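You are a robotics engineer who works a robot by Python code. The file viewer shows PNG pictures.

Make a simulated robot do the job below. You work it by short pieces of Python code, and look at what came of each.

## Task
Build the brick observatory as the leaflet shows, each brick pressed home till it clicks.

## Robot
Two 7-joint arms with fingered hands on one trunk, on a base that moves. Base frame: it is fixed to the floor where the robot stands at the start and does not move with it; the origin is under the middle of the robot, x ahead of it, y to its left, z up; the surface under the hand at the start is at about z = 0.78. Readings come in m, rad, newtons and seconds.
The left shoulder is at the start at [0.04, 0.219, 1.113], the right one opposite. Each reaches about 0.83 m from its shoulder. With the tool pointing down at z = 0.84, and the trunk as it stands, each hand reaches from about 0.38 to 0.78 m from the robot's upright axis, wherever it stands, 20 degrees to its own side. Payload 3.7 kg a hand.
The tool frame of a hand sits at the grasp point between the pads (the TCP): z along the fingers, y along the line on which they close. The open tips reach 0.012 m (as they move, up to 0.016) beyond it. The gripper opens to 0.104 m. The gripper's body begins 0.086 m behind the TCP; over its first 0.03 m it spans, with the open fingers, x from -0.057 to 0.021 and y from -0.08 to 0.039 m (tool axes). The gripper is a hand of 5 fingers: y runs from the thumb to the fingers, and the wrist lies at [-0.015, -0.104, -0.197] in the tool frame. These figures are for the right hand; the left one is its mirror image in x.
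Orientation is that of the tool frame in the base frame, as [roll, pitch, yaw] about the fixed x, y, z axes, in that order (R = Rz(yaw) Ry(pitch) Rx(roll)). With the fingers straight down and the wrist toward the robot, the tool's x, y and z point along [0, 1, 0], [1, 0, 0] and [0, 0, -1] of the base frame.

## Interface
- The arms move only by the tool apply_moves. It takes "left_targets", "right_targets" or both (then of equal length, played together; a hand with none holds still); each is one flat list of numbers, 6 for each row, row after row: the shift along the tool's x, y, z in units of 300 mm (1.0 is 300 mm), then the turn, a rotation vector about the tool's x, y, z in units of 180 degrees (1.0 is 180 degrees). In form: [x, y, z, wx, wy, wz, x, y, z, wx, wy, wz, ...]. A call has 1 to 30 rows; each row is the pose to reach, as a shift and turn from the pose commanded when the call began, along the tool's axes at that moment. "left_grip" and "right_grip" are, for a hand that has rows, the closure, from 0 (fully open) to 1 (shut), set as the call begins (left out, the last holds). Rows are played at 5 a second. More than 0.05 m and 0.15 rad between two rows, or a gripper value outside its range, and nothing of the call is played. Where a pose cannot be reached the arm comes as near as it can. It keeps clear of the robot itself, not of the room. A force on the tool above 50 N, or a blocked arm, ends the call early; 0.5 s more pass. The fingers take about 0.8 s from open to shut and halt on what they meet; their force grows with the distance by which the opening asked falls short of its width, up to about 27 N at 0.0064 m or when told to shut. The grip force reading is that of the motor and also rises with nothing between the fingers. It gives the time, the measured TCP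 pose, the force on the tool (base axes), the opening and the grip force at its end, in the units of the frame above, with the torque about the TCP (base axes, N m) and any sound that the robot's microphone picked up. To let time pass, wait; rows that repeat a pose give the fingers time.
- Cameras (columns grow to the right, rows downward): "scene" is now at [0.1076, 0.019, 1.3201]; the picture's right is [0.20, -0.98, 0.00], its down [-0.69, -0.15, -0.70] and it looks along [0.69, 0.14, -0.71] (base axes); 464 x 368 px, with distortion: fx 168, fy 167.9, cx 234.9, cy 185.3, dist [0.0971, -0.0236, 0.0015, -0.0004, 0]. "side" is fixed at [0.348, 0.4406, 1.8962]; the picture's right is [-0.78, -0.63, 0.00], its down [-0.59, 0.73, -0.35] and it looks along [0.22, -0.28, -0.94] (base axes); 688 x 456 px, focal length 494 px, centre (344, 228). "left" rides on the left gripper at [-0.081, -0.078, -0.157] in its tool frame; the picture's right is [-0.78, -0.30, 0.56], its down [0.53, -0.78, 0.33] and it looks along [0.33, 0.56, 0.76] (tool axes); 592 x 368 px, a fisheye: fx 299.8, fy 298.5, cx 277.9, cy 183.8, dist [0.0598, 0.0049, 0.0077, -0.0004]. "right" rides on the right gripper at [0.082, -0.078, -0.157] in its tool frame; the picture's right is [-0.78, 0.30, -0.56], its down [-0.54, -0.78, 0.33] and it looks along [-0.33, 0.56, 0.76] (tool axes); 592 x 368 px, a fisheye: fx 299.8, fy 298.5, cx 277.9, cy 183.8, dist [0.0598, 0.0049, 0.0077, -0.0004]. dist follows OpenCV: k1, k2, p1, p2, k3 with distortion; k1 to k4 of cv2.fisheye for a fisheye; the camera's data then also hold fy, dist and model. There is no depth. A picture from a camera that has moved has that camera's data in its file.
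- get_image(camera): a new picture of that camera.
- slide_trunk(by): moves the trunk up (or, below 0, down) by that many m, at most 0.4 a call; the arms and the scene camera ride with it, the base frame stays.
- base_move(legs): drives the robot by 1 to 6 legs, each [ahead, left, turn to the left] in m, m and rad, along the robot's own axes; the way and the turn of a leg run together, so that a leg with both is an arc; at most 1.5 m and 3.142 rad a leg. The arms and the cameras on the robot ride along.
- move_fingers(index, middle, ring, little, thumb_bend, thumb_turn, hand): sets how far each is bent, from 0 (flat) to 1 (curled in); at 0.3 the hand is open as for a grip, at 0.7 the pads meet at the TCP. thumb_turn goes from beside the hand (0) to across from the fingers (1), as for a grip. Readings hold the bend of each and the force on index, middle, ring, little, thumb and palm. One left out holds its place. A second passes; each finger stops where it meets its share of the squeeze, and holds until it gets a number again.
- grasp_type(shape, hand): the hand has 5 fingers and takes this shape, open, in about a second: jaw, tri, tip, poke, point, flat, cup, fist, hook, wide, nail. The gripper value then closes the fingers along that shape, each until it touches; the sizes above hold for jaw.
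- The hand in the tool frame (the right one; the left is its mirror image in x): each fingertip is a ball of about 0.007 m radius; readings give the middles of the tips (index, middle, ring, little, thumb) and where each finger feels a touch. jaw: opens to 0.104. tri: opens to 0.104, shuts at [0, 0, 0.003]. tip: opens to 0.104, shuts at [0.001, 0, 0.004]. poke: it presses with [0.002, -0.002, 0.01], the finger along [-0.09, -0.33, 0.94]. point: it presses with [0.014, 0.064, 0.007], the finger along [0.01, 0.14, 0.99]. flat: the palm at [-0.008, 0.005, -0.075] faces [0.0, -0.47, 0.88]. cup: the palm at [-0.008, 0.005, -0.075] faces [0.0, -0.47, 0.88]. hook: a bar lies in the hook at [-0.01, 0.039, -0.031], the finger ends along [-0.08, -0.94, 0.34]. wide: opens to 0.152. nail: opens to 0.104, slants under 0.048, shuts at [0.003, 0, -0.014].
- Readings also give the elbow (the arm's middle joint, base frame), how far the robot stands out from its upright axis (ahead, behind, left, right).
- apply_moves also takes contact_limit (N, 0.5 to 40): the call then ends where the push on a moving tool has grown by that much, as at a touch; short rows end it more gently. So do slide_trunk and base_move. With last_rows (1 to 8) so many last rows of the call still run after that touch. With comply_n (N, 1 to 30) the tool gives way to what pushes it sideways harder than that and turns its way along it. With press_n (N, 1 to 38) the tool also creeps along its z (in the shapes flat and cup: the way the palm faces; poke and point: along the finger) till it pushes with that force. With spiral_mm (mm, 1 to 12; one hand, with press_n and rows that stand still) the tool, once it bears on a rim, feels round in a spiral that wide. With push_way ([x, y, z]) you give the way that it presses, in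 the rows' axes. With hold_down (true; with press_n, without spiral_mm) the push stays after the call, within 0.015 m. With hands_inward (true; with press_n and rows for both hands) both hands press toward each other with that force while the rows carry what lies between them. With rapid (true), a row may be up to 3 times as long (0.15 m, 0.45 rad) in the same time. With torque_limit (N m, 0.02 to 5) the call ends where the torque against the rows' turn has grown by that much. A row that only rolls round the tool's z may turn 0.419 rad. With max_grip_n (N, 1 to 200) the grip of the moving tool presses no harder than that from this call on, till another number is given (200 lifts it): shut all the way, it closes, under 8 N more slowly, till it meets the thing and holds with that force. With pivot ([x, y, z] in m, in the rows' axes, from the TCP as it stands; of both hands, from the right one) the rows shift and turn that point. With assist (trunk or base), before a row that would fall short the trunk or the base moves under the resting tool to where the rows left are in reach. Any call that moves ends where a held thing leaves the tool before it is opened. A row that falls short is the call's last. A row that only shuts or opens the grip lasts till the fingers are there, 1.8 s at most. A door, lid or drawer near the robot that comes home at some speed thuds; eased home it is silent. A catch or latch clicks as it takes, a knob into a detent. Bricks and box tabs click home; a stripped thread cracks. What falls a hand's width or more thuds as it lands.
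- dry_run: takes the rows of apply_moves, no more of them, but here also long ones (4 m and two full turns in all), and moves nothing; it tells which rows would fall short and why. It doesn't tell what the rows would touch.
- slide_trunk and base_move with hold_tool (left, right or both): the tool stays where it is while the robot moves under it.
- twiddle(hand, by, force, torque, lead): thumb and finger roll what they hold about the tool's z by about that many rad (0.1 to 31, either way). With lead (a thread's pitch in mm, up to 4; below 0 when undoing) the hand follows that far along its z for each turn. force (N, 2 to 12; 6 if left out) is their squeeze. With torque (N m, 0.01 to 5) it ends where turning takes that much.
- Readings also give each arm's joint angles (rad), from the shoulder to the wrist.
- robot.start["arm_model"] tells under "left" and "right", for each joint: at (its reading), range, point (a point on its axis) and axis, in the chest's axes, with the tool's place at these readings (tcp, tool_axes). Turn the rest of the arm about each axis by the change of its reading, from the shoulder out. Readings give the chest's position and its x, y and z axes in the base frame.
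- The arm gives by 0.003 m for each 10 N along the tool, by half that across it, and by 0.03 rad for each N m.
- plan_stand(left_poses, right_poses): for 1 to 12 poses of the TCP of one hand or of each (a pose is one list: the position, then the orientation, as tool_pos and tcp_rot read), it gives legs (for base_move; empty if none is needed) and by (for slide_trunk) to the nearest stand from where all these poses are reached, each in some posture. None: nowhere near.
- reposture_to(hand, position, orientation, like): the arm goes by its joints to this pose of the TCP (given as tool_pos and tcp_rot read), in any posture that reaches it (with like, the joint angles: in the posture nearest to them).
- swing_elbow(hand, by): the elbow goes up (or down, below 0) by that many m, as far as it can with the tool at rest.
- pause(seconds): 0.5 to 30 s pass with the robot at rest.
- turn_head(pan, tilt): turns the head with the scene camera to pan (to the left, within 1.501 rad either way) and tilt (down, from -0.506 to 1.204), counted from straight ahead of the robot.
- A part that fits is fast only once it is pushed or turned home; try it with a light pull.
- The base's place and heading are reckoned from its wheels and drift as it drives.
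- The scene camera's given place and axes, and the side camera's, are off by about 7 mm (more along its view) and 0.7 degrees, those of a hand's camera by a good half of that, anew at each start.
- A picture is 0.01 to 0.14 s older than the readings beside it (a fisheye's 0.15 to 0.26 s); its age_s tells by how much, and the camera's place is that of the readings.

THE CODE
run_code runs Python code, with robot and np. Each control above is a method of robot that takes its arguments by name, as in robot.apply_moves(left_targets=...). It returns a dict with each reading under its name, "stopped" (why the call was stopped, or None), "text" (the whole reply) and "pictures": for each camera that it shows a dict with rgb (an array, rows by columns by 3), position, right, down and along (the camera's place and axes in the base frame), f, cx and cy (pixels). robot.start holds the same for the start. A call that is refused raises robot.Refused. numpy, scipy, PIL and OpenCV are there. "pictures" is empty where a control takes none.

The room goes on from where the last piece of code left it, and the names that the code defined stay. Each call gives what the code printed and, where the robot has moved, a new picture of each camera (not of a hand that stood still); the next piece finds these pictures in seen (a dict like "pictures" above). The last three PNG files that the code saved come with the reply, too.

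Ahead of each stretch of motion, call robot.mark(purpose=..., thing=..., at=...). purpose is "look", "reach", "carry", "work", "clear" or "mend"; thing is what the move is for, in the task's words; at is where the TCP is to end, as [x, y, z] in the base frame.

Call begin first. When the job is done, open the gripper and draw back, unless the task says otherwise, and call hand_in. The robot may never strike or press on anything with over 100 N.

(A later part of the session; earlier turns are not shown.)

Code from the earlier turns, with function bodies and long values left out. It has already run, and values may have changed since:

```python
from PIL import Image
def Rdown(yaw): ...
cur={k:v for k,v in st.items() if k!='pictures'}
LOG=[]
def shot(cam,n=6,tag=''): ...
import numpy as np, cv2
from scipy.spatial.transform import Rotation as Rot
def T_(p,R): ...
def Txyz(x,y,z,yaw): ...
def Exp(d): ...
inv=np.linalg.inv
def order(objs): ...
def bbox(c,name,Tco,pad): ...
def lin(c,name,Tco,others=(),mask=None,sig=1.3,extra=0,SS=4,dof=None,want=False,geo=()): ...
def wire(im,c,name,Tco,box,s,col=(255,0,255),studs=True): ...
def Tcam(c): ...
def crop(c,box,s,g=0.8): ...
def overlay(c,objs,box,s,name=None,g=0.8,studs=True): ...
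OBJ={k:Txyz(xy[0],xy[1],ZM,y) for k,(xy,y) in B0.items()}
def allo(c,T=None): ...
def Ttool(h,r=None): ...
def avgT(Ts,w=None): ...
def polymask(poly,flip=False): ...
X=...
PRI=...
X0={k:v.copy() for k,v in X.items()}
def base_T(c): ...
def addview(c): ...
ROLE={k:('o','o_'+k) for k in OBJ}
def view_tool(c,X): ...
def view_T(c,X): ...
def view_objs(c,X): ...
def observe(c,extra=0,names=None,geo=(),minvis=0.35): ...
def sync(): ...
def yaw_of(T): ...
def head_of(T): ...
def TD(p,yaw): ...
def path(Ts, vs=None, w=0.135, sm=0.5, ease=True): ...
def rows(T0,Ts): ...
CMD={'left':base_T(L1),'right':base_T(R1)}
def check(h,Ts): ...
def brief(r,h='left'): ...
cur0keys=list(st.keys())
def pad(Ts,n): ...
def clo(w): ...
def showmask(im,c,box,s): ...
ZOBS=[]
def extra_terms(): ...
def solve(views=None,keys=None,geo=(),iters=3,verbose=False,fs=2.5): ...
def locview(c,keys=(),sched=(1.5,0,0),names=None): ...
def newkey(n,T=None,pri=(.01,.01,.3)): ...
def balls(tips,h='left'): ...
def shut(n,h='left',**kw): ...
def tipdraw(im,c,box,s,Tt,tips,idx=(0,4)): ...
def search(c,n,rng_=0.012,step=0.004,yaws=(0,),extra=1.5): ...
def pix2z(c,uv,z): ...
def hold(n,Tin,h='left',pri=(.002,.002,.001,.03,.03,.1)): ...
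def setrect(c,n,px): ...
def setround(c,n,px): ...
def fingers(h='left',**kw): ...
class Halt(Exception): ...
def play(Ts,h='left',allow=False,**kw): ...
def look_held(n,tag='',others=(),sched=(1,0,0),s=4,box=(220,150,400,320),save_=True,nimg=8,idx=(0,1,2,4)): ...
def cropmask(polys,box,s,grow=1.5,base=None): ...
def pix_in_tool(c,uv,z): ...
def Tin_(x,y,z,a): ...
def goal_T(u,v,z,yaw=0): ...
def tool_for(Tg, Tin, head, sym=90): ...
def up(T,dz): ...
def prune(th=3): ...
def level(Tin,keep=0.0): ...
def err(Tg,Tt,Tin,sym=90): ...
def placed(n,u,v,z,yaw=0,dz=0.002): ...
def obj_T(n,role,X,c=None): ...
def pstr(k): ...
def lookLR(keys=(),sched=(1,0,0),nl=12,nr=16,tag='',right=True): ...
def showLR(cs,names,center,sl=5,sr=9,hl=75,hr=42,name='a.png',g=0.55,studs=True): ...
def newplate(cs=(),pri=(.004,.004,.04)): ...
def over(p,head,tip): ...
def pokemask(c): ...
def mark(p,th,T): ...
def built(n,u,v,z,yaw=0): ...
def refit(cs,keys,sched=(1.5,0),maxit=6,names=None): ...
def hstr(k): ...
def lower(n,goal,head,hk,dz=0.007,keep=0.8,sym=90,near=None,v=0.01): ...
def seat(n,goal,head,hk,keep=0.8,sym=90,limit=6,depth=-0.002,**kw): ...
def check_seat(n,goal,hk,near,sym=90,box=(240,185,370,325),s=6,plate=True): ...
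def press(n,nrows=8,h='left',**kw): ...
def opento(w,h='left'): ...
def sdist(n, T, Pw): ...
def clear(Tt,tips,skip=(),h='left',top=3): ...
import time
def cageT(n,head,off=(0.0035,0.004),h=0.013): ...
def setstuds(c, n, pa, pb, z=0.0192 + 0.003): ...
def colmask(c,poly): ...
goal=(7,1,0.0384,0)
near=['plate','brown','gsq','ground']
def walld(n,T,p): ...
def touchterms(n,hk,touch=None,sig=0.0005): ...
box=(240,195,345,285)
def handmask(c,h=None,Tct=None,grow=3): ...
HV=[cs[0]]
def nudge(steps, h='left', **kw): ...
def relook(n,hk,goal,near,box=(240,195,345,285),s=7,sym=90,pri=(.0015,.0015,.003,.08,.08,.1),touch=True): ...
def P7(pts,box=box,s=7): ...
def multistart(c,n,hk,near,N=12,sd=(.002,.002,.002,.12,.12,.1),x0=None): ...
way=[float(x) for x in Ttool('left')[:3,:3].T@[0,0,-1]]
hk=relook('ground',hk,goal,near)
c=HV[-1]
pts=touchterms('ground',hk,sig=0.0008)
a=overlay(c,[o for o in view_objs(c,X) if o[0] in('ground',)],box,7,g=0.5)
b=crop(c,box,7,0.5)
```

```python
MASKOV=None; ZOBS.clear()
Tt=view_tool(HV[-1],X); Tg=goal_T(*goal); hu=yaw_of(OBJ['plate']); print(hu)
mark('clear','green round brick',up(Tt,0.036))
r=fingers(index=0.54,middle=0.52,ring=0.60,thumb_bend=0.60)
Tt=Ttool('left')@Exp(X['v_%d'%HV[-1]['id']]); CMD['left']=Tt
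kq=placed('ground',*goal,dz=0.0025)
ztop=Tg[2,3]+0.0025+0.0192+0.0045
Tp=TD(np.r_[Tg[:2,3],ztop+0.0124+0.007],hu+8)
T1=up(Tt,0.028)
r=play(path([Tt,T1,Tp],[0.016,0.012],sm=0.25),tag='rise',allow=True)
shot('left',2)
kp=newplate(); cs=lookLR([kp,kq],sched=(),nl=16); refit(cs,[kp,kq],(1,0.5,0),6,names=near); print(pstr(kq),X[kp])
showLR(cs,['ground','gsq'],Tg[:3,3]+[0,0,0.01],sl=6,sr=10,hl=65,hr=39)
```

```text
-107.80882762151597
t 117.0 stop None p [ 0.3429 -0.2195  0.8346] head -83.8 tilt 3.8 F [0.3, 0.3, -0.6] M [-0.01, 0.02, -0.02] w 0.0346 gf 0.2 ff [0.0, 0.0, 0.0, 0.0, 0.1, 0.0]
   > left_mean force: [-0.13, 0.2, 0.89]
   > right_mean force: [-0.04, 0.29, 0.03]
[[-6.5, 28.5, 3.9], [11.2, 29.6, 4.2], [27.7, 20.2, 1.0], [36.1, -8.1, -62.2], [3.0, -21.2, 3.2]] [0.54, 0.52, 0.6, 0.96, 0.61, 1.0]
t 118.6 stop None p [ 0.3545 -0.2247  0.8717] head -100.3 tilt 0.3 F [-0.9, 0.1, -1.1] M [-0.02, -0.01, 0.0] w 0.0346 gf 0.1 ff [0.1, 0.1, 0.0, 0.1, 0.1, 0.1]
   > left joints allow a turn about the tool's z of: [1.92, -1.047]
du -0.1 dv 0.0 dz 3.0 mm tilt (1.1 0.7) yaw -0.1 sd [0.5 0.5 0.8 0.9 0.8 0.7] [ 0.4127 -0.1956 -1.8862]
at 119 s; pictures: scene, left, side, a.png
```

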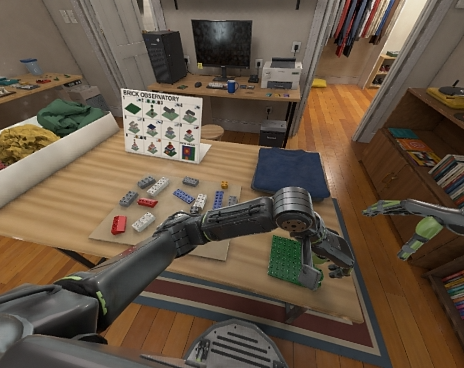

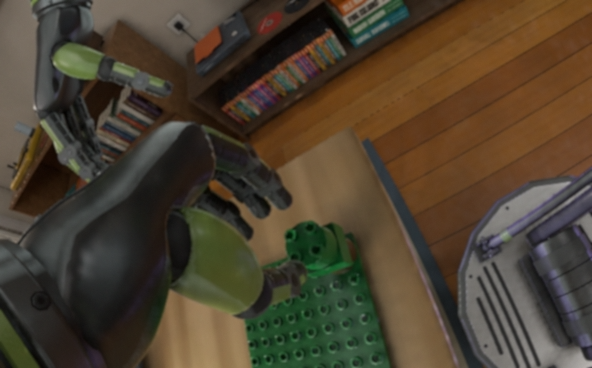

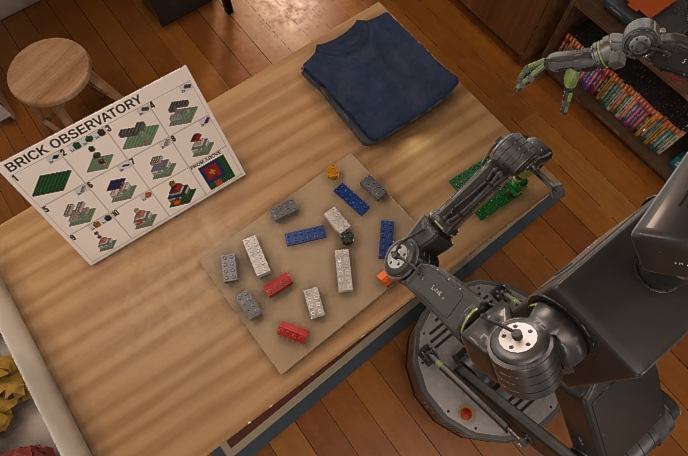

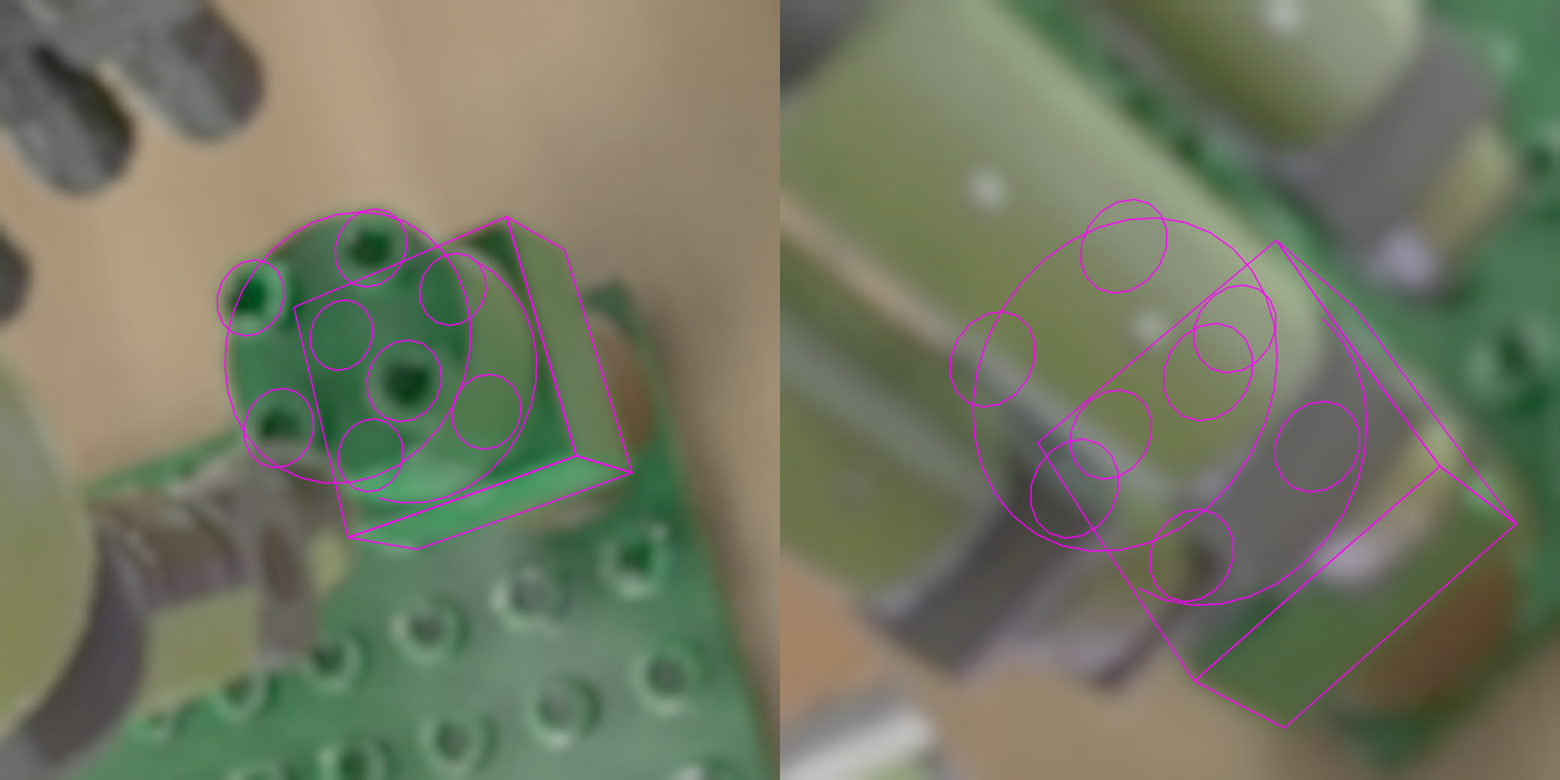

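```python
Tt=view_tool(cs[0],X); CMD['left']=Tt; Tg=goal_T(*goal); hu=yaw_of(OBJ['plate'])
ztop=Tg[2,3]+0.003+0.0192+0.0045
Tp=TD(np.r_[Tg[:2,3],ztop+0.0124+0.005],hu)
mark('work','green round brick',up(Tp,-0.008))
r=play([avgT([Tt,Tp],[1-a,a]) for a in (0.2,0.45,0.7,0.9,1)],grip=clo(0.004),max_grip_n=14,tag='to press')
print((np.array(r['left_fingertips'])*1e3).round(1).tolist(),r['left_bend'])
shot('left',3)
cs=lookLR([],sched=(1,0),right=False); c=cs[0]; Tt=view_tool(c,X); print((inv(Tt)@OBJ['ground'])[:3,3])
box2=(230,170,360,300)
im=overlay(c,[o for o in view_objs(c,X) if o[0] in('ground',)],box2,6,g=0.5); tipdraw(im,c,box2,6,Tt,cur['left_fingertips'],(0,1,4)); Image.fromarray(im).save('a.png')
```

```text
t 119.9 stop None p [ 0.3526 -0.2263  0.8704] head -107.8 tilt 0.2 F [-0.5, 0.1, -0.7] M [0.01, 0.0, -0.01] w 0.0064 gf 0.1 ff [0.1, 0.0, 0.0, 0.0, 0.0, 0.0]
   > left joints allow a turn about the tool's z of: [1.745, -1.222]
[[-8.0, 8.3, 4.3], [7.6, 9.1, 3.6], [24.8, -6.6, -55.3], [36.1, -8.1, -62.2], [-0.9, -9.5, 2.0]] [0.7, 0.69, 0.95, 0.96, 0.67, 1.0]
[-0.0004 -0.0008  0.0409]
at 120 s; pictures: scene, left, side, a.png
```

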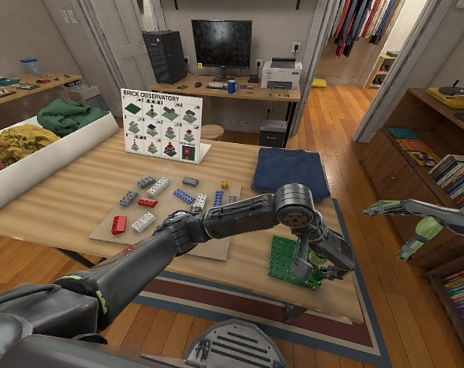

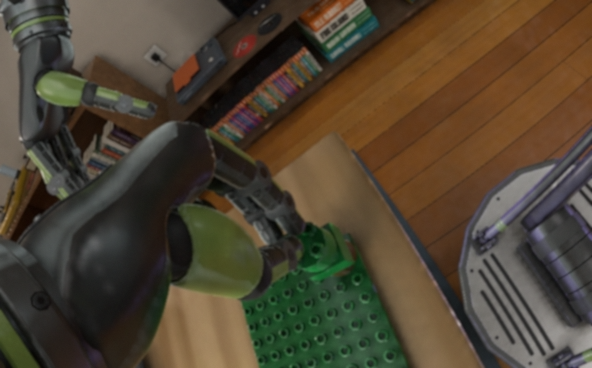

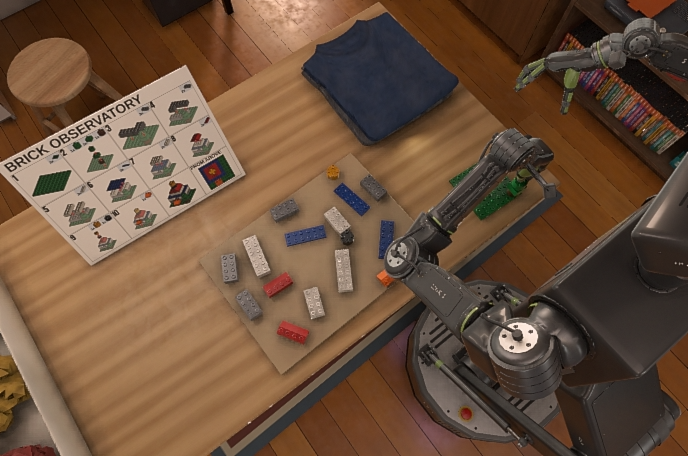

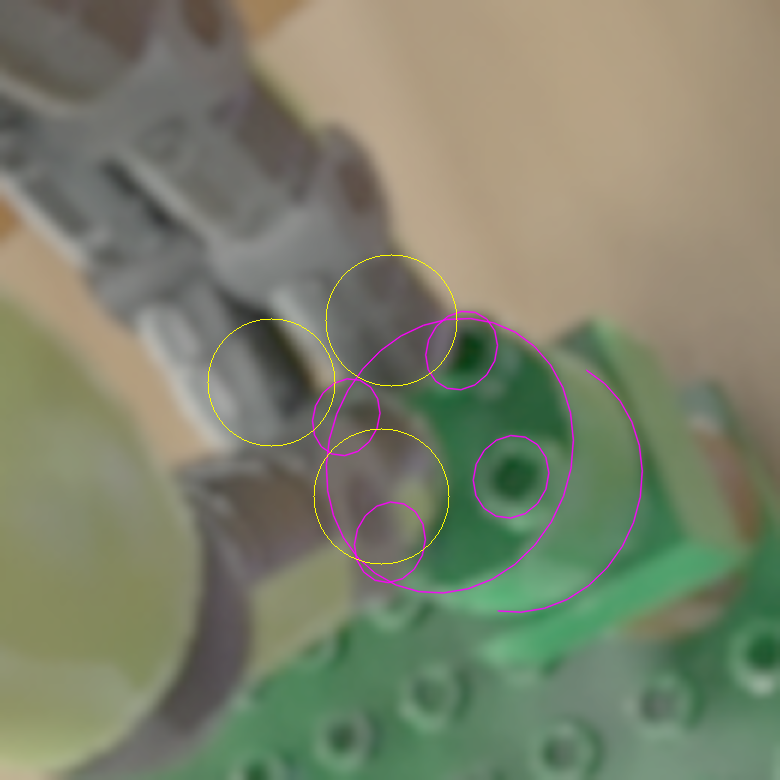

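```python
def push(T0,depth,limit,step=0.004,dxy=(0,0),**kw):
    Ts=[]
    for i,z in enumerate(np.arange(step,depth+1e-6,step)):
        T=up(T0,-z); T[:3,3]+=T0[:3,:3]@np.r_[dxy,0]; Ts.append(T)
    r=play(Ts,allow=True,contact_limit=limit,tag='push',**kw); print(r.get('left_touch'),(np.array(r['left_fingertips'])[[0,1,4]]*1e3).round(1).tolist()); return r
CMD['left']=Tt
r=push(Tt,0.021,28,step=0.0035,dxy=(0,-0.003))
```

```text
t 121.6 stop None p [ 0.3515 -0.2254  0.8604] head -107.8 tilt 1.4 F [-1.5, 0.5, 21.2] M [-0.13, 0.15, 0.04] w 0.005 gf 0.0 ff [18.3, 3.2, 0.0, 0.0, 1.2, 0.1]
   > left_touch: [[-0.0057, 0.009, 0.0113], [0.0075, 0.0049, 0.0098], -, -, [0.0025, -0.0091, 0.0081]]
   > left joints allow a turn about the tool's z of: [1.92, -1.396]
[[-0.0057, 0.009, 0.0113], [0.0075, 0.0049, 0.0098], None, None, [0.0025, -0.0091, 0.0081]] [[-7.9, 7.6, 3.0], [8.3, 6.4, 2.7], [0.1, -11.4, 3.6]]
at 122 s; pictures: scene, left, side
```

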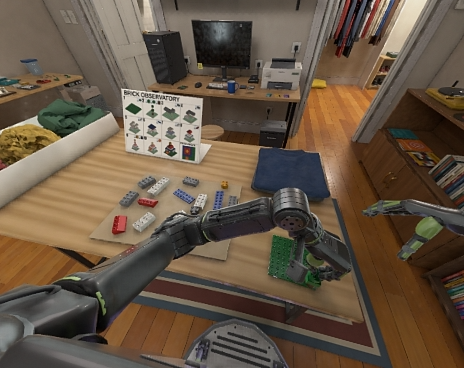

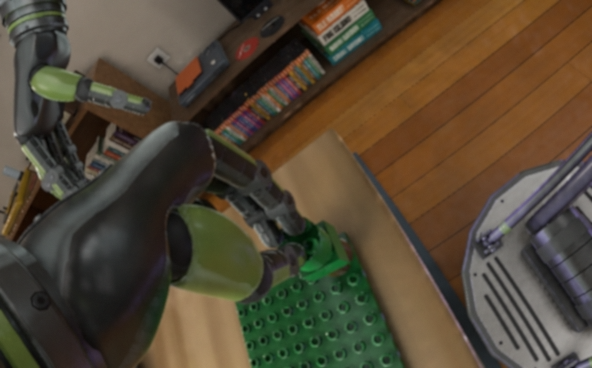

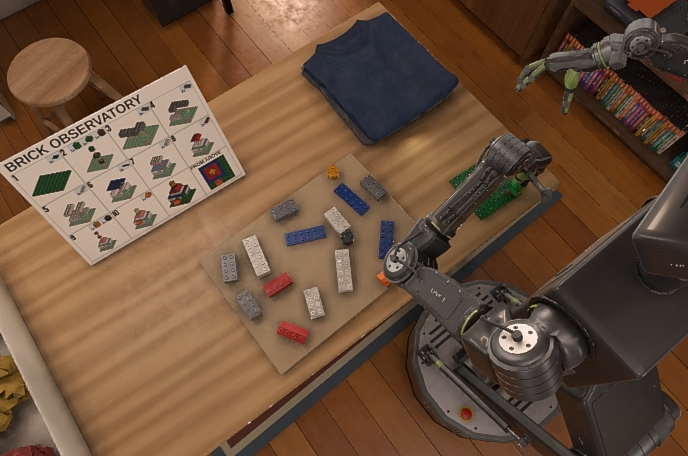

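```python
kq=placed('ground',*goal,dz=0.0015); kp=newplate(pri=(.002,.002,.02))
cs=lookLR([],sched=(),right=False,nl=16); c=cs[0]; PRI['v_%d'%c['id']]=[.001]*3+[.005]*3; refit(cs,[kp,kq],(1,0.5,0),6,names=near); print(pstr(kq),X[kp],X['v_%d'%c['id']])
Tt=view_tool(c,X); print((inv(Tt)@OBJ['ground'])[:3,3])
im=overlay(c,[o for o in view_objs(c,X) if o[0] in('ground','gsq')],box2,6,g=0.5); tipdraw(im,c,box2,6,Tt,cur['left_fingertips'],(0,1,4)); Image.fromarray(np.hstack([im,crop(c,box2,6,0.5)])).save('a.png')
```

```text
du 0.3 dv -0.4 dz 2.1 mm tilt (2.6 1.9) yaw -0.6 sd [1.  1.  1.3 1.2 1.2 1.2] [ 0.4122 -0.1951 -1.8844] [ 0.0002 -0.      0.0005 -0.0002  0.003   0.0004]
[-0.0006 -0.001   0.0317]
at 122 s; pictures: a.png
```

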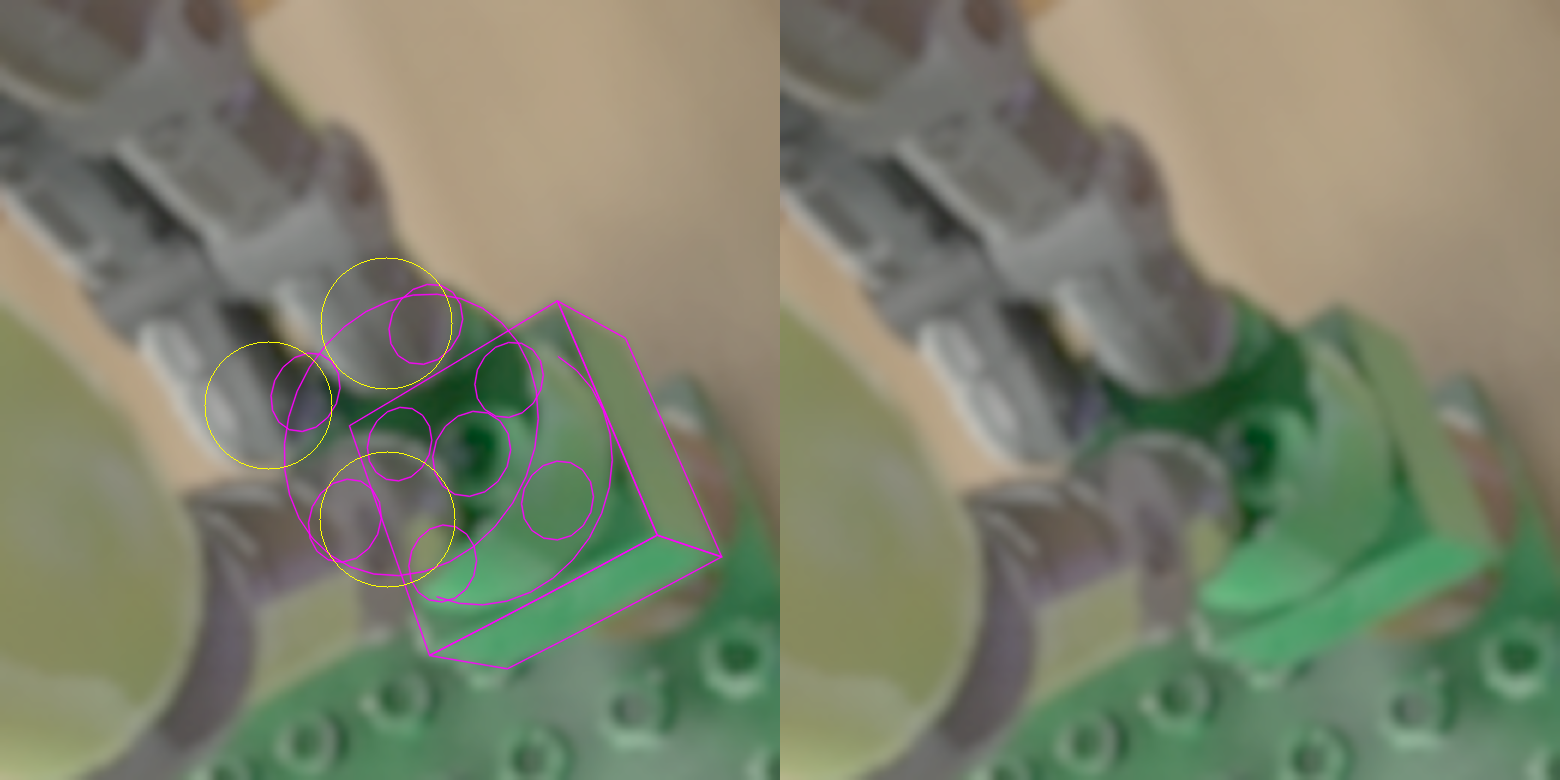

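```python
T0=Ttool('left'); CMD['left']=T0; Ts=[]
piv=T_([-0.004,0.006,0.011],np.eye(3))
for a in (0.33,0.66,1,1):
    T=T0@piv@Exp(np.r_[0,0,0,np.radians([-6*a,-3*a,0])])@inv(piv); Ts.append(T)
Ts=[up(T,z) for T,z in zip(Ts,(0,-0.0005,-0.001,-0.0035))]
r=play(Ts,allow=True,contact_limit=10,tag='rock'); print(r.get('left_touch'),(np.array(r['left_fingertips'])[[0,1,4]]*1e3).round(1).tolist())
```

```text
t 122.9 stop None p [ 0.3554 -0.2223  0.8577] head -107.9 tilt 7.6 F [1.2, 2.9, 26.4] M [-0.15, 0.1, 0.03] w 0.003 gf 0.2 ff [17.9, 6.2, 0.1, 0.1, 2.6, 0.0]
   > left_touch: [[-0.0056, 0.01, 0.012], [0.0063, 0.0071, 0.0114], -, -, [0.0017, -0.008, 0.0094]]
   > left joints allow a turn about the tool's z of: [2.094, -1.396]
[[-0.0056, 0.01, 0.012], [0.0063, 0.0071, 0.0114], None, None, [0.0017, -0.008, 0.0094]] [[-7.7, 8.3, 4.3], [9.4, 8.2, 3.2], [0.4, -8.5, 3.9]]
at 123 s; pictures: scene, left, side
```

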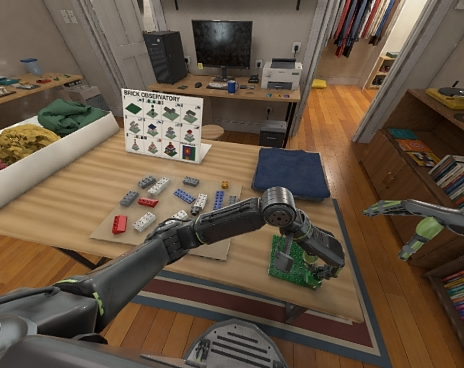

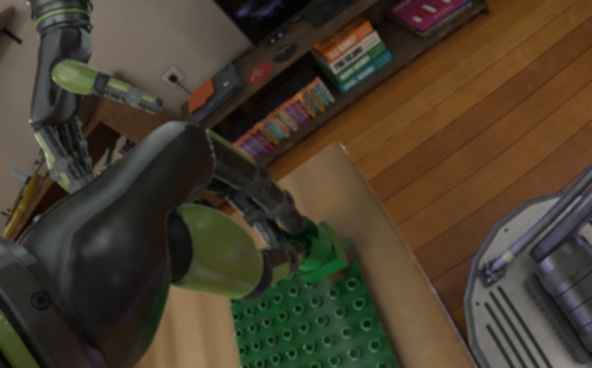

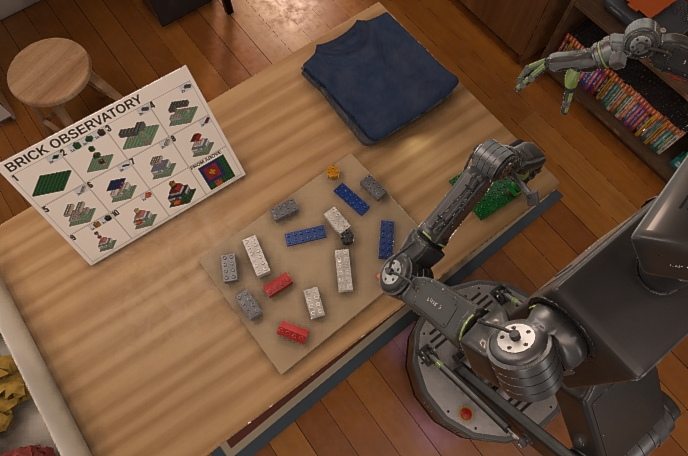

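```python
mark('mend','green round brick',up(Tp,-0.008))
T0=Ttool('left'); Tc=up(T0,-0.0115); CMD['left']=Tc
Tg=goal_T(*goal); hu=yaw_of(OBJ['plate'])
Rt=Rdown(hu)@Rot.from_rotvec(np.radians([0,-3,0])).as_matrix()
Tp2=T_(np.r_[Tg[:2,3],Tg[2,3]+0.002+0.0237+0.0045]-Rt@np.array([0.000,0.0075,0.0124]),Rt)
T1=up(T0,0.008)
r=play([up(T0,-0.005),up(T0,0.003),up(avgT([T1,Tp2],[0.75,0.25]),0.003),up(avgT([T1,Tp2],[0.3,0.7]),0.002),Tp2],allow=True,tag='shift')
shot('left',3)
kq=placed('ground',*goal,dz=0.002); kp=newplate(pri=(.002,.002,.02))
cs=lookLR([],sched=(),right=False,nl=16); c=cs[0]; refit(cs,[kp,kq],(1,0.5,0),6,names=near); print(pstr(kq),X[kp],X['v_%d'%c['id']])
Tt=view_tool(c,X); print((inv(Tt)@OBJ['ground']@Txyz(0,0,0.0237,0))[:3,3],(np.array(r['left_fingertips'])[[0,1,4]]*1e3).round(1).tolist())
im=overlay(c,[o for o in view_objs(c,X) if o[0] in('ground','gsq')],box2,6,g=0.5); tipdraw(im,c,box2,6,Tt,cur['left_fingertips'],(0,1,4)); Image.fromarray(np.hstack([im,crop(c,box2,6,0.5)])).save('a.png')
```

```text
t 124.5 stop None p [ 0.3536 -0.2184  0.8657] head -108.0 tilt 3.8 F [0.0, -0.2, 0.3] M [-0.02, 0.02, 0.01] w 0.0045 gf 0.1 ff [0.0, 0.0, 0.0, 0.0, 0.1, 0.1]
   > left joints allow a turn about the tool's z of: [1.745, -1.222]
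du 1.6 dv -2.4 dz 2.5 mm tilt (-0.5 0.5) yaw -2.2 sd [1.1 1.  2.3 2.  2.1 2.5] [ 0.413  -0.1939 -1.8563] [ 0.0001 -0.     -0.0002 -0.0001  0.0006  0.0001]
[0.0012 0.0096 0.0138] [[-7.7, 9.4, 4.4], [8.6, 10.2, 4.3], [-0.3, -10.3, 2.5]]
at 125 s; pictures: scene, left, side, a.png
```

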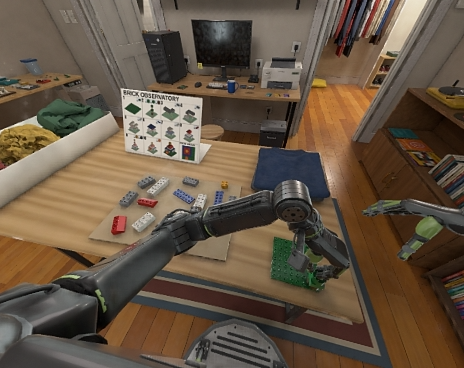

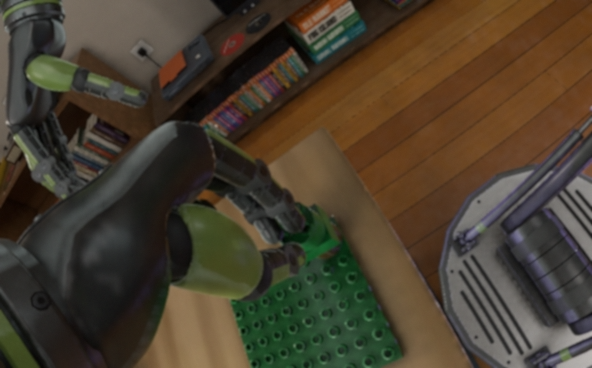

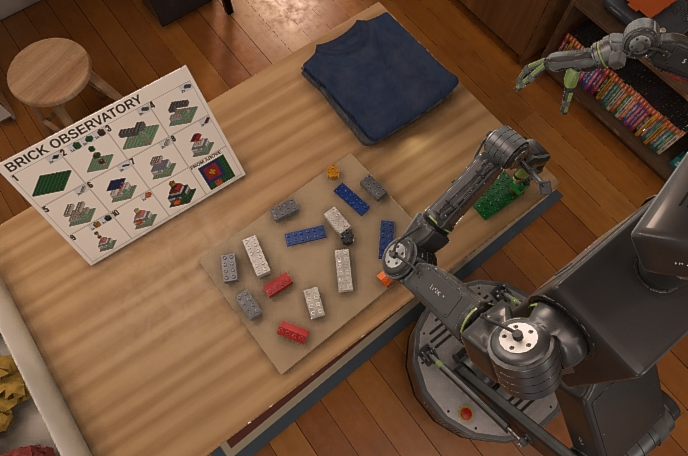

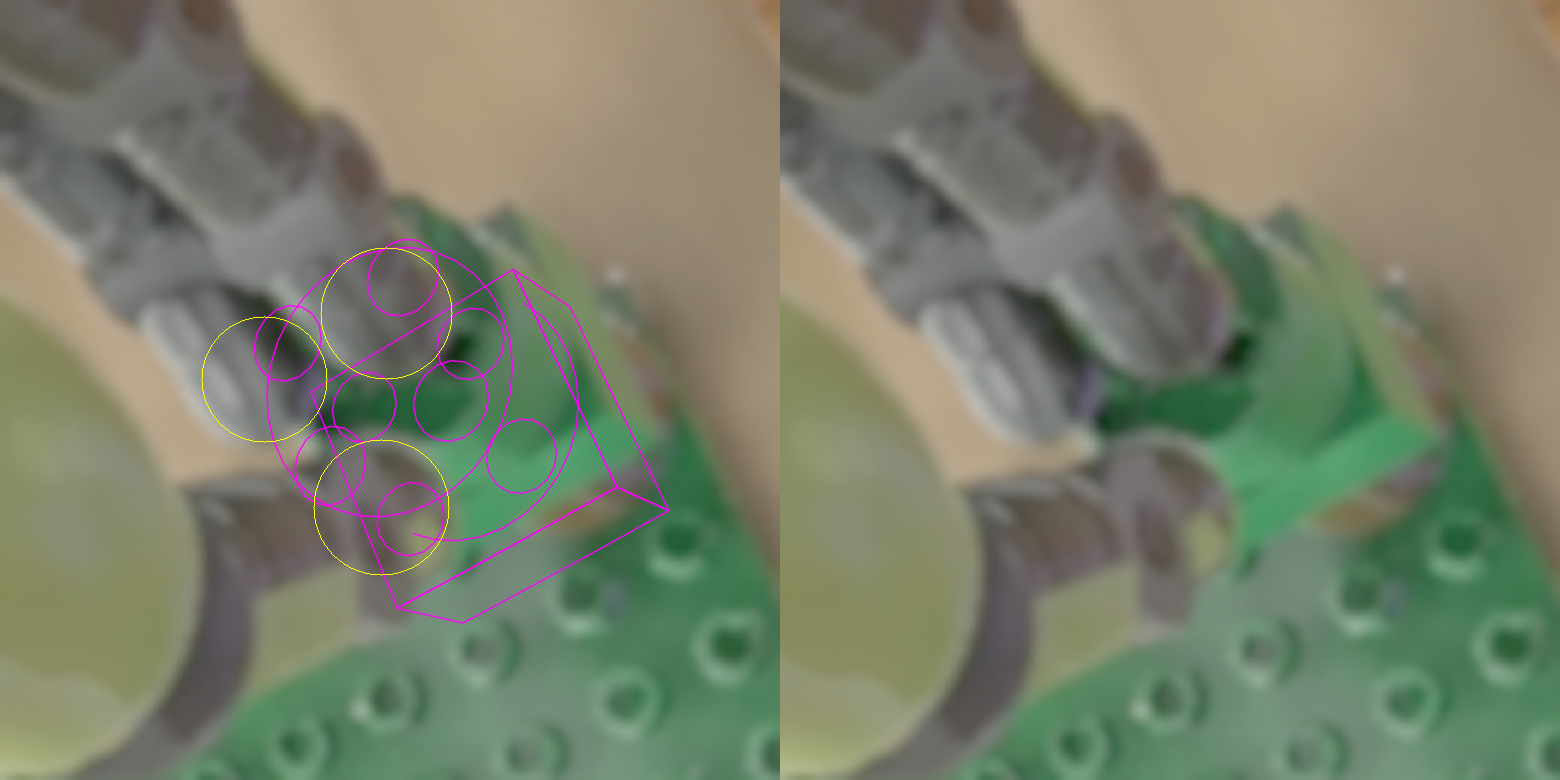

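```python
X[kq][:]=[0,0,0.002,0,0,0]; PRI[kp]=[.01,.01,.1]
def searchplate(c,near,rng_=0.012,step=0.004,yaws=(-4,0,4)):
    k=ROLE['plate'][1]; x0=X[k].copy(); best=[]
    for dx in np.arange(-rng_,rng_+1e-9,step):
        for dy in np.arange(-rng_,rng_+1e-9,step):
            for a in yaws:
                X[k][:]=x0+[dx,dy,np.radians(a)]; ob=view_objs(c,X); T=dict(ob)['plate']
                o=lin(c,'plate',T,[x for x in ob if x[0]!='plate' and x[0] in near],c.get('mask'),extra=1.5,SS=2,dof=())
                if o: best.append((o['cost'],dx,dy,a))
    best.sort(); X[k][:]=x0+[best[0][1],best[0][2],np.radians(best[0][3])]; X0[k]=X[k].copy(); return best[:3]
X[kp][:]=[0.4122,-0.1951,-1.8844]
t0=time.time(); print(searchplate(c,near,0.008,0.004),time.time()-t0)
refit(cs,[kp,kq],(1,0.5,0),6,names=near); print(pstr(kq),X[kp],X['v_%d'%c['id']])
Tt=view_tool(c,X); print((inv(Tt)@OBJ['ground']@Txyz(0,0,0.0237,0))[:3,3],(np.array(r['left_fingertips'])[[0,1,4]]*1e3).round(1).tolist())
box3=(220,170,420,368)
im=overlay(c,[o for o in view_objs(c,X) if o[0] in near],box3,4,g=0.5); tipdraw(im,c,box3,4,Tt,cur['left_fingertips'],(0,1,4)); Image.fromarray(np.hstack([im,crop(c,box3,4,0.5)])).save('a.png')
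```

```text
[(0.9582583258587284, np.float64(-0.004), np.float64(-0.004), 4), (0.9787362216956407, np.float64(0.0), np.float64(0.008), 0), (0.9793758780741011, np.float64(0.004), np.float64(0.008), 0)] 24.446394205093384
du -0.3 dv -1.3 dz 3.3 mm tilt (-1.9 -1.0) yaw 0.8 sd [0.9 0.6 1.7 1.2 1.3 1.8] [ 0.4072 -0.2    -1.8465] [ 0.0001  0.      0.0001  0.      0.0009 -0.    ]
[-0.0005  0.0149  0.0126] [[-7.7, 9.4, 4.4], [8.6, 10.2, 4.3], [-0.3, -10.3, 2.5]]
at 125 s; pictures: a.png
```

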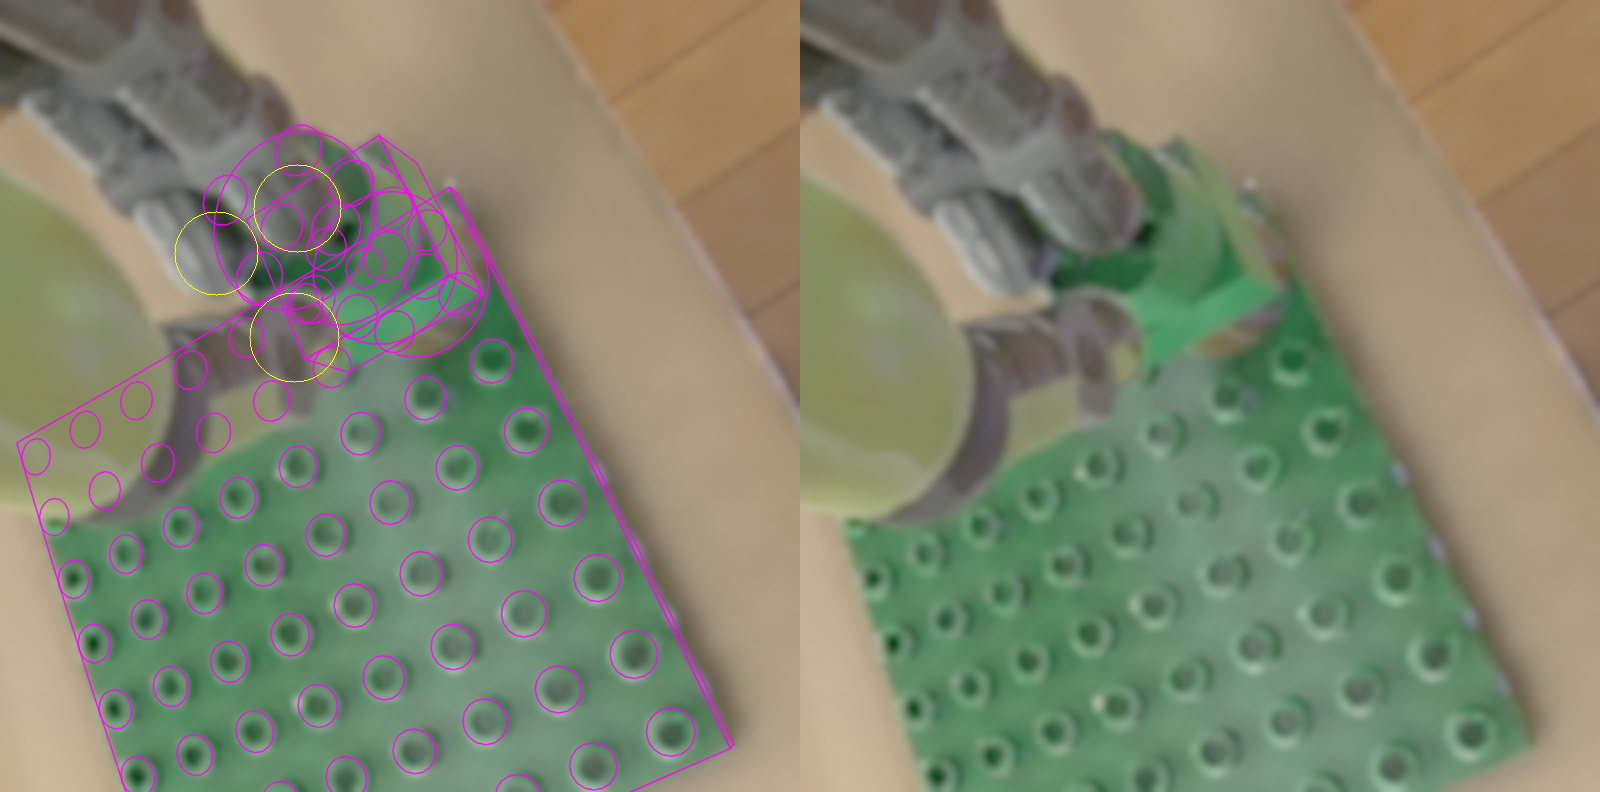

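```python
CMD['left']=Tt
def tmove(T0,d): T=T0.copy(); T[:3,3]+=T0[:3,:3]@np.r_[d[:2],0]; T[2,3]+=d[2]; return T
r=play([tmove(Tt,[0,0.0005,0.003]),tmove(Tt,[0.0003,0.0035,0.0035]),tmove(Tt,[0.0005,0.005,0.002])],tag='shift')
shot('left',3)
kq=placed('ground',*goal,dz=0.0025); kp=newplate(pri=(.002,.002,.02))
cs=lookLR([],sched=(),right=False,nl=12); c=cs[0]; refit(cs,[kp,kq],(1,0.5,0),4,names=near); print(pstr(kq),X[kp],X['v_%d'%c['id']])
Tt=view_tool(c,X); d=(inv(Tt)@goal_T(*goal)@Txyz(0,0,0.0262,0))[:3,3]; print(d)
CMD['left']=Tt
dy=float(np.clip(d[1]-0.0098,-0.002,0.002)); print(dy)
if abs(d[1]-0.0098)<0.003 and abs(d[0])<0.003:
    r=push(Tt,0.021,28,step=0.0035,dxy=(0,dy))
```

```text
t 125.5 stop None p [ 0.3528 -0.2229  0.8668] head -108.0 tilt 3.9 F [-0.3, -0.1, 0.9] M [0.0, 0.01, -0.02] w 0.004 gf 0.0 ff [0.1, 0.0, 0.0, 0.1, 0.1, 0.1]
   > left joints allow a turn about the tool's z of: [1.745, -1.222]
du 0.4 dv -0.1 dz 0.7 mm tilt (-0.3 -1.7) yaw -1.0 sd [0.6 0.6 1.3 1.1 1.1 1.3] [ 0.4068 -0.2003 -1.8479] [ 0.     -0.     -0.0001 -0.      0.001  -0.    ]
[-0.0013  0.011   0.0156]
0.0011630061245129272
t 127.2 stop None p [ 0.3522 -0.2273  0.8558] head -108.2 tilt 3.1 F [-0.3, 0.1, 18.2] M [-0.17, -0.01, -0.02] w 0.0032 gf 0.0 ff [5.3, 17.5, 0.1, 0.1, 0.1, 0.0]
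   > left_touch: [[-0.009, 0.0089, 0.0078], [0.0077, 0.0092, 0.0078], -, -, -]
   > left joints allow a turn about the tool's z of: [1.571, -1.396]
[[-0.009, 0.0089, 0.0078], [0.0077, 0.0092, 0.0078], None, None, None] [[-7.9, 6.6, 3.9], [9.4, 5.7, 2.0], [-0.3, -10.3, 2.5]]
at 127 s; pictures: scene, left, side
```

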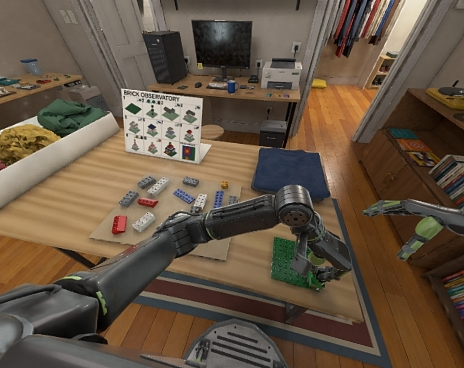

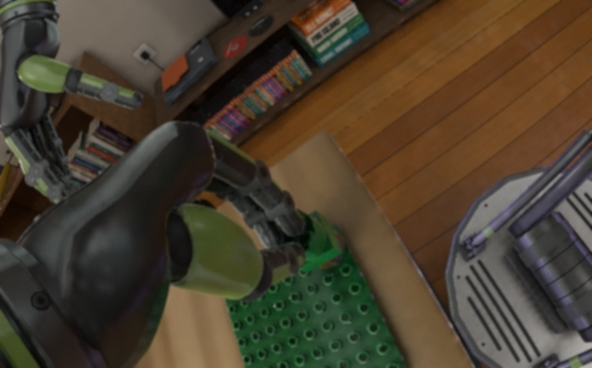

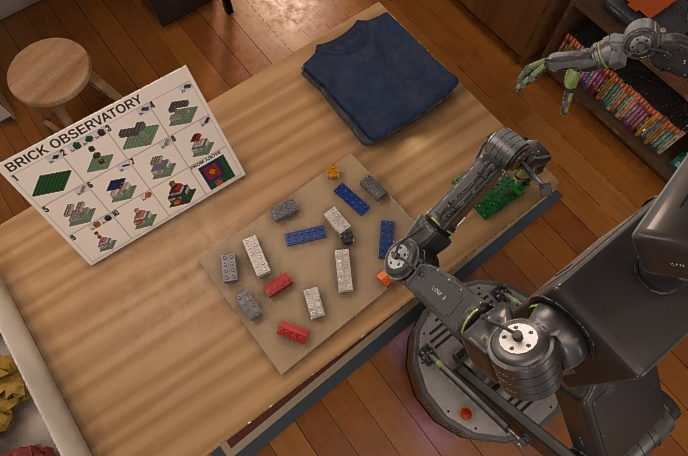

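```python
mark('work','green round brick',up(Ttool('left'),-0.003))
T0=Ttool('left'); CMD['left']=T0
piv=T_([0,0.008,0.009],np.eye(3))
Ts=[up(T0@piv@Exp(np.r_[0,0,0,np.radians([0,a,0])])@inv(piv),z) for a,z in ((0.8,-0.002),(1.5,-0.004),(1.5,-0.0065))]
r=play(Ts,allow=True,contact_limit=13,tag='push'); print(r.get('left_touch'),(np.array(r['left_fingertips'])[[0,1,4]]*1e3).round(1).tolist())
```

```text
t 128.7 stop stopped in row 3 (left hand): the force on the tool changed by as much as was asked; the commanded pose now lies on the row's line, as far along as the tool got p [ 0.3536 -0.228   0.8605] head -108.4 tilt 1.2 F [0.8, 0.4, 10.1] M [-0.17, -0.06, -0.01] w 0.0026 gf 0.0 ff [1.5, 9.7, 0.1, 0.0, 0.0, 0.0]
   > left_touch: [[-0.0099, 0.0157, 0.0119], [0.0074, 0.0153, 0.0118], -, -, -]
   > left joints allow a turn about the tool's z of: [1.571, -2.094]
   > stopped in row 3 (left hand): the force on the tool changed by as much as was asked; the commanded pose now lies on the row's line, as far along as the tool got
[[-0.0099, 0.0157, 0.0119], [0.0074, 0.0153, 0.0118], None, None, None] [[-10.0, 13.7, 6.3], [7.5, 13.4, 5.7], [-0.3, -10.3, 2.5]]
at 129 s; pictures: scene, left, side
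```

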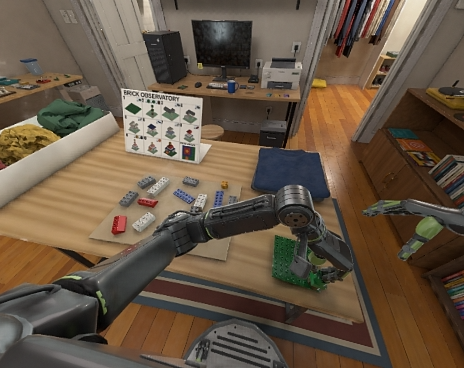

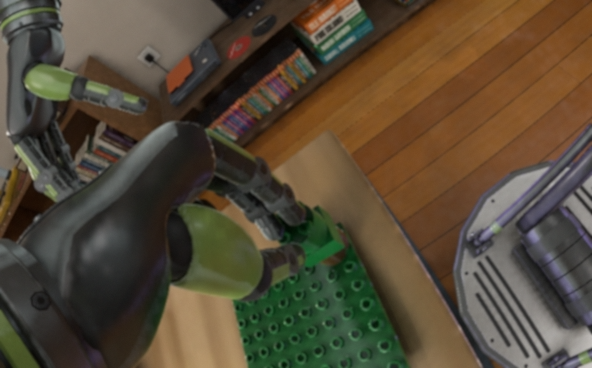

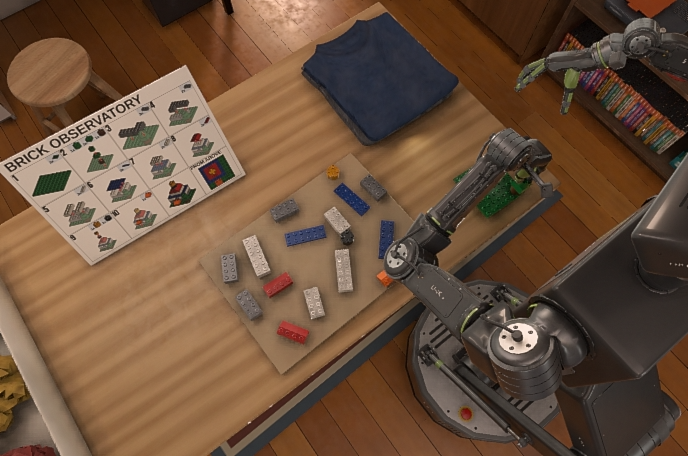

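```python
for tag,d in LOG[-12:]: print(tag,d['time'],[l for l in d['text'].split('\n') if 'heard' in l or 'sound' in l])
print(cur0keys)
kq=placed('ground',*goal,dz=0.0015); kp=newplate(pri=(.006,.006,.05))
cs=lookLR([],sched=(),right=True,nl=20); c=cs[0]; refit(cs,[kp],(2,1.5,1,0.5,0),4,names=['plate']); refit(cs,[kp,kq],(1,0.5,0),6,names=near); print(pstr(kq),X[kp],X['v_%d'%c['id']])
Tt=view_tool(c,X); print((inv(Tt)@goal_T(*goal)@Txyz(0,0,0.0237,0))[:3,3])
box2=(260,180,380,300)
im=overlay(c,[o for o in view_objs(c,X) if o[0] in('ground','gsq')],box2,6,g=0.5,studs=False); Image.fromarray(np.hstack([im,crop(c,box2,6,0.5)])).save('a.png')
showLR(cs,[],Tg[:3,3]+[0,0,0.0],sl=6,sr=10,hl=65,hr=39,name='b.png')
```

```text
seat 113.3 []
nudge 114.4 []
nudge 115.7 []
fingers 117.0 []
rise 118.6 []
to press 119.9 []
push 121.6 []
rock 122.9 []
shift 124.5 []
shift 125.5 []
push 127.2 []
push 128.7 []
['stopped', 'text', 'time', 'left_tool_pos', 'left_tcp_rot', 'left_wrist_force', 'left_torque', 'left_grip_width', 'left_grip_force', 'left_shape', 'left_bend', 'left_finger forces', 'left_fingertips', 'left_joint angles', 'left_elbow', 'right_tool_pos', 'right_tcp_rot', 'right_wrist_force', 'right_torque', 'right_grip_width', 'right_grip_force', 'right_shape', 'right_bend', 'right_finger forces', 'right_fingertips', 'right_joint angles', 'right_elbow', 'trunk travel left (down, up)', 'robot x, y, heading', 'stands out', 'chest position', 'chest axes', 'head pan, tilt', 'pictures', 'arm_model']
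du -0.2 dv -2.3 dz 0.4 mm tilt (-0.9 3.5) yaw 0.2 sd [0.7 0.6 0.9 1.6 1.9 2. ] [ 0.4076 -0.2019 -1.8502] [-0.0011 -0.0002  0.001  -0.0007 -0.0014 -0.0008]
[-0.0007  0.0083  0.0103]
at 129 s; pictures: a.png, b.png
```

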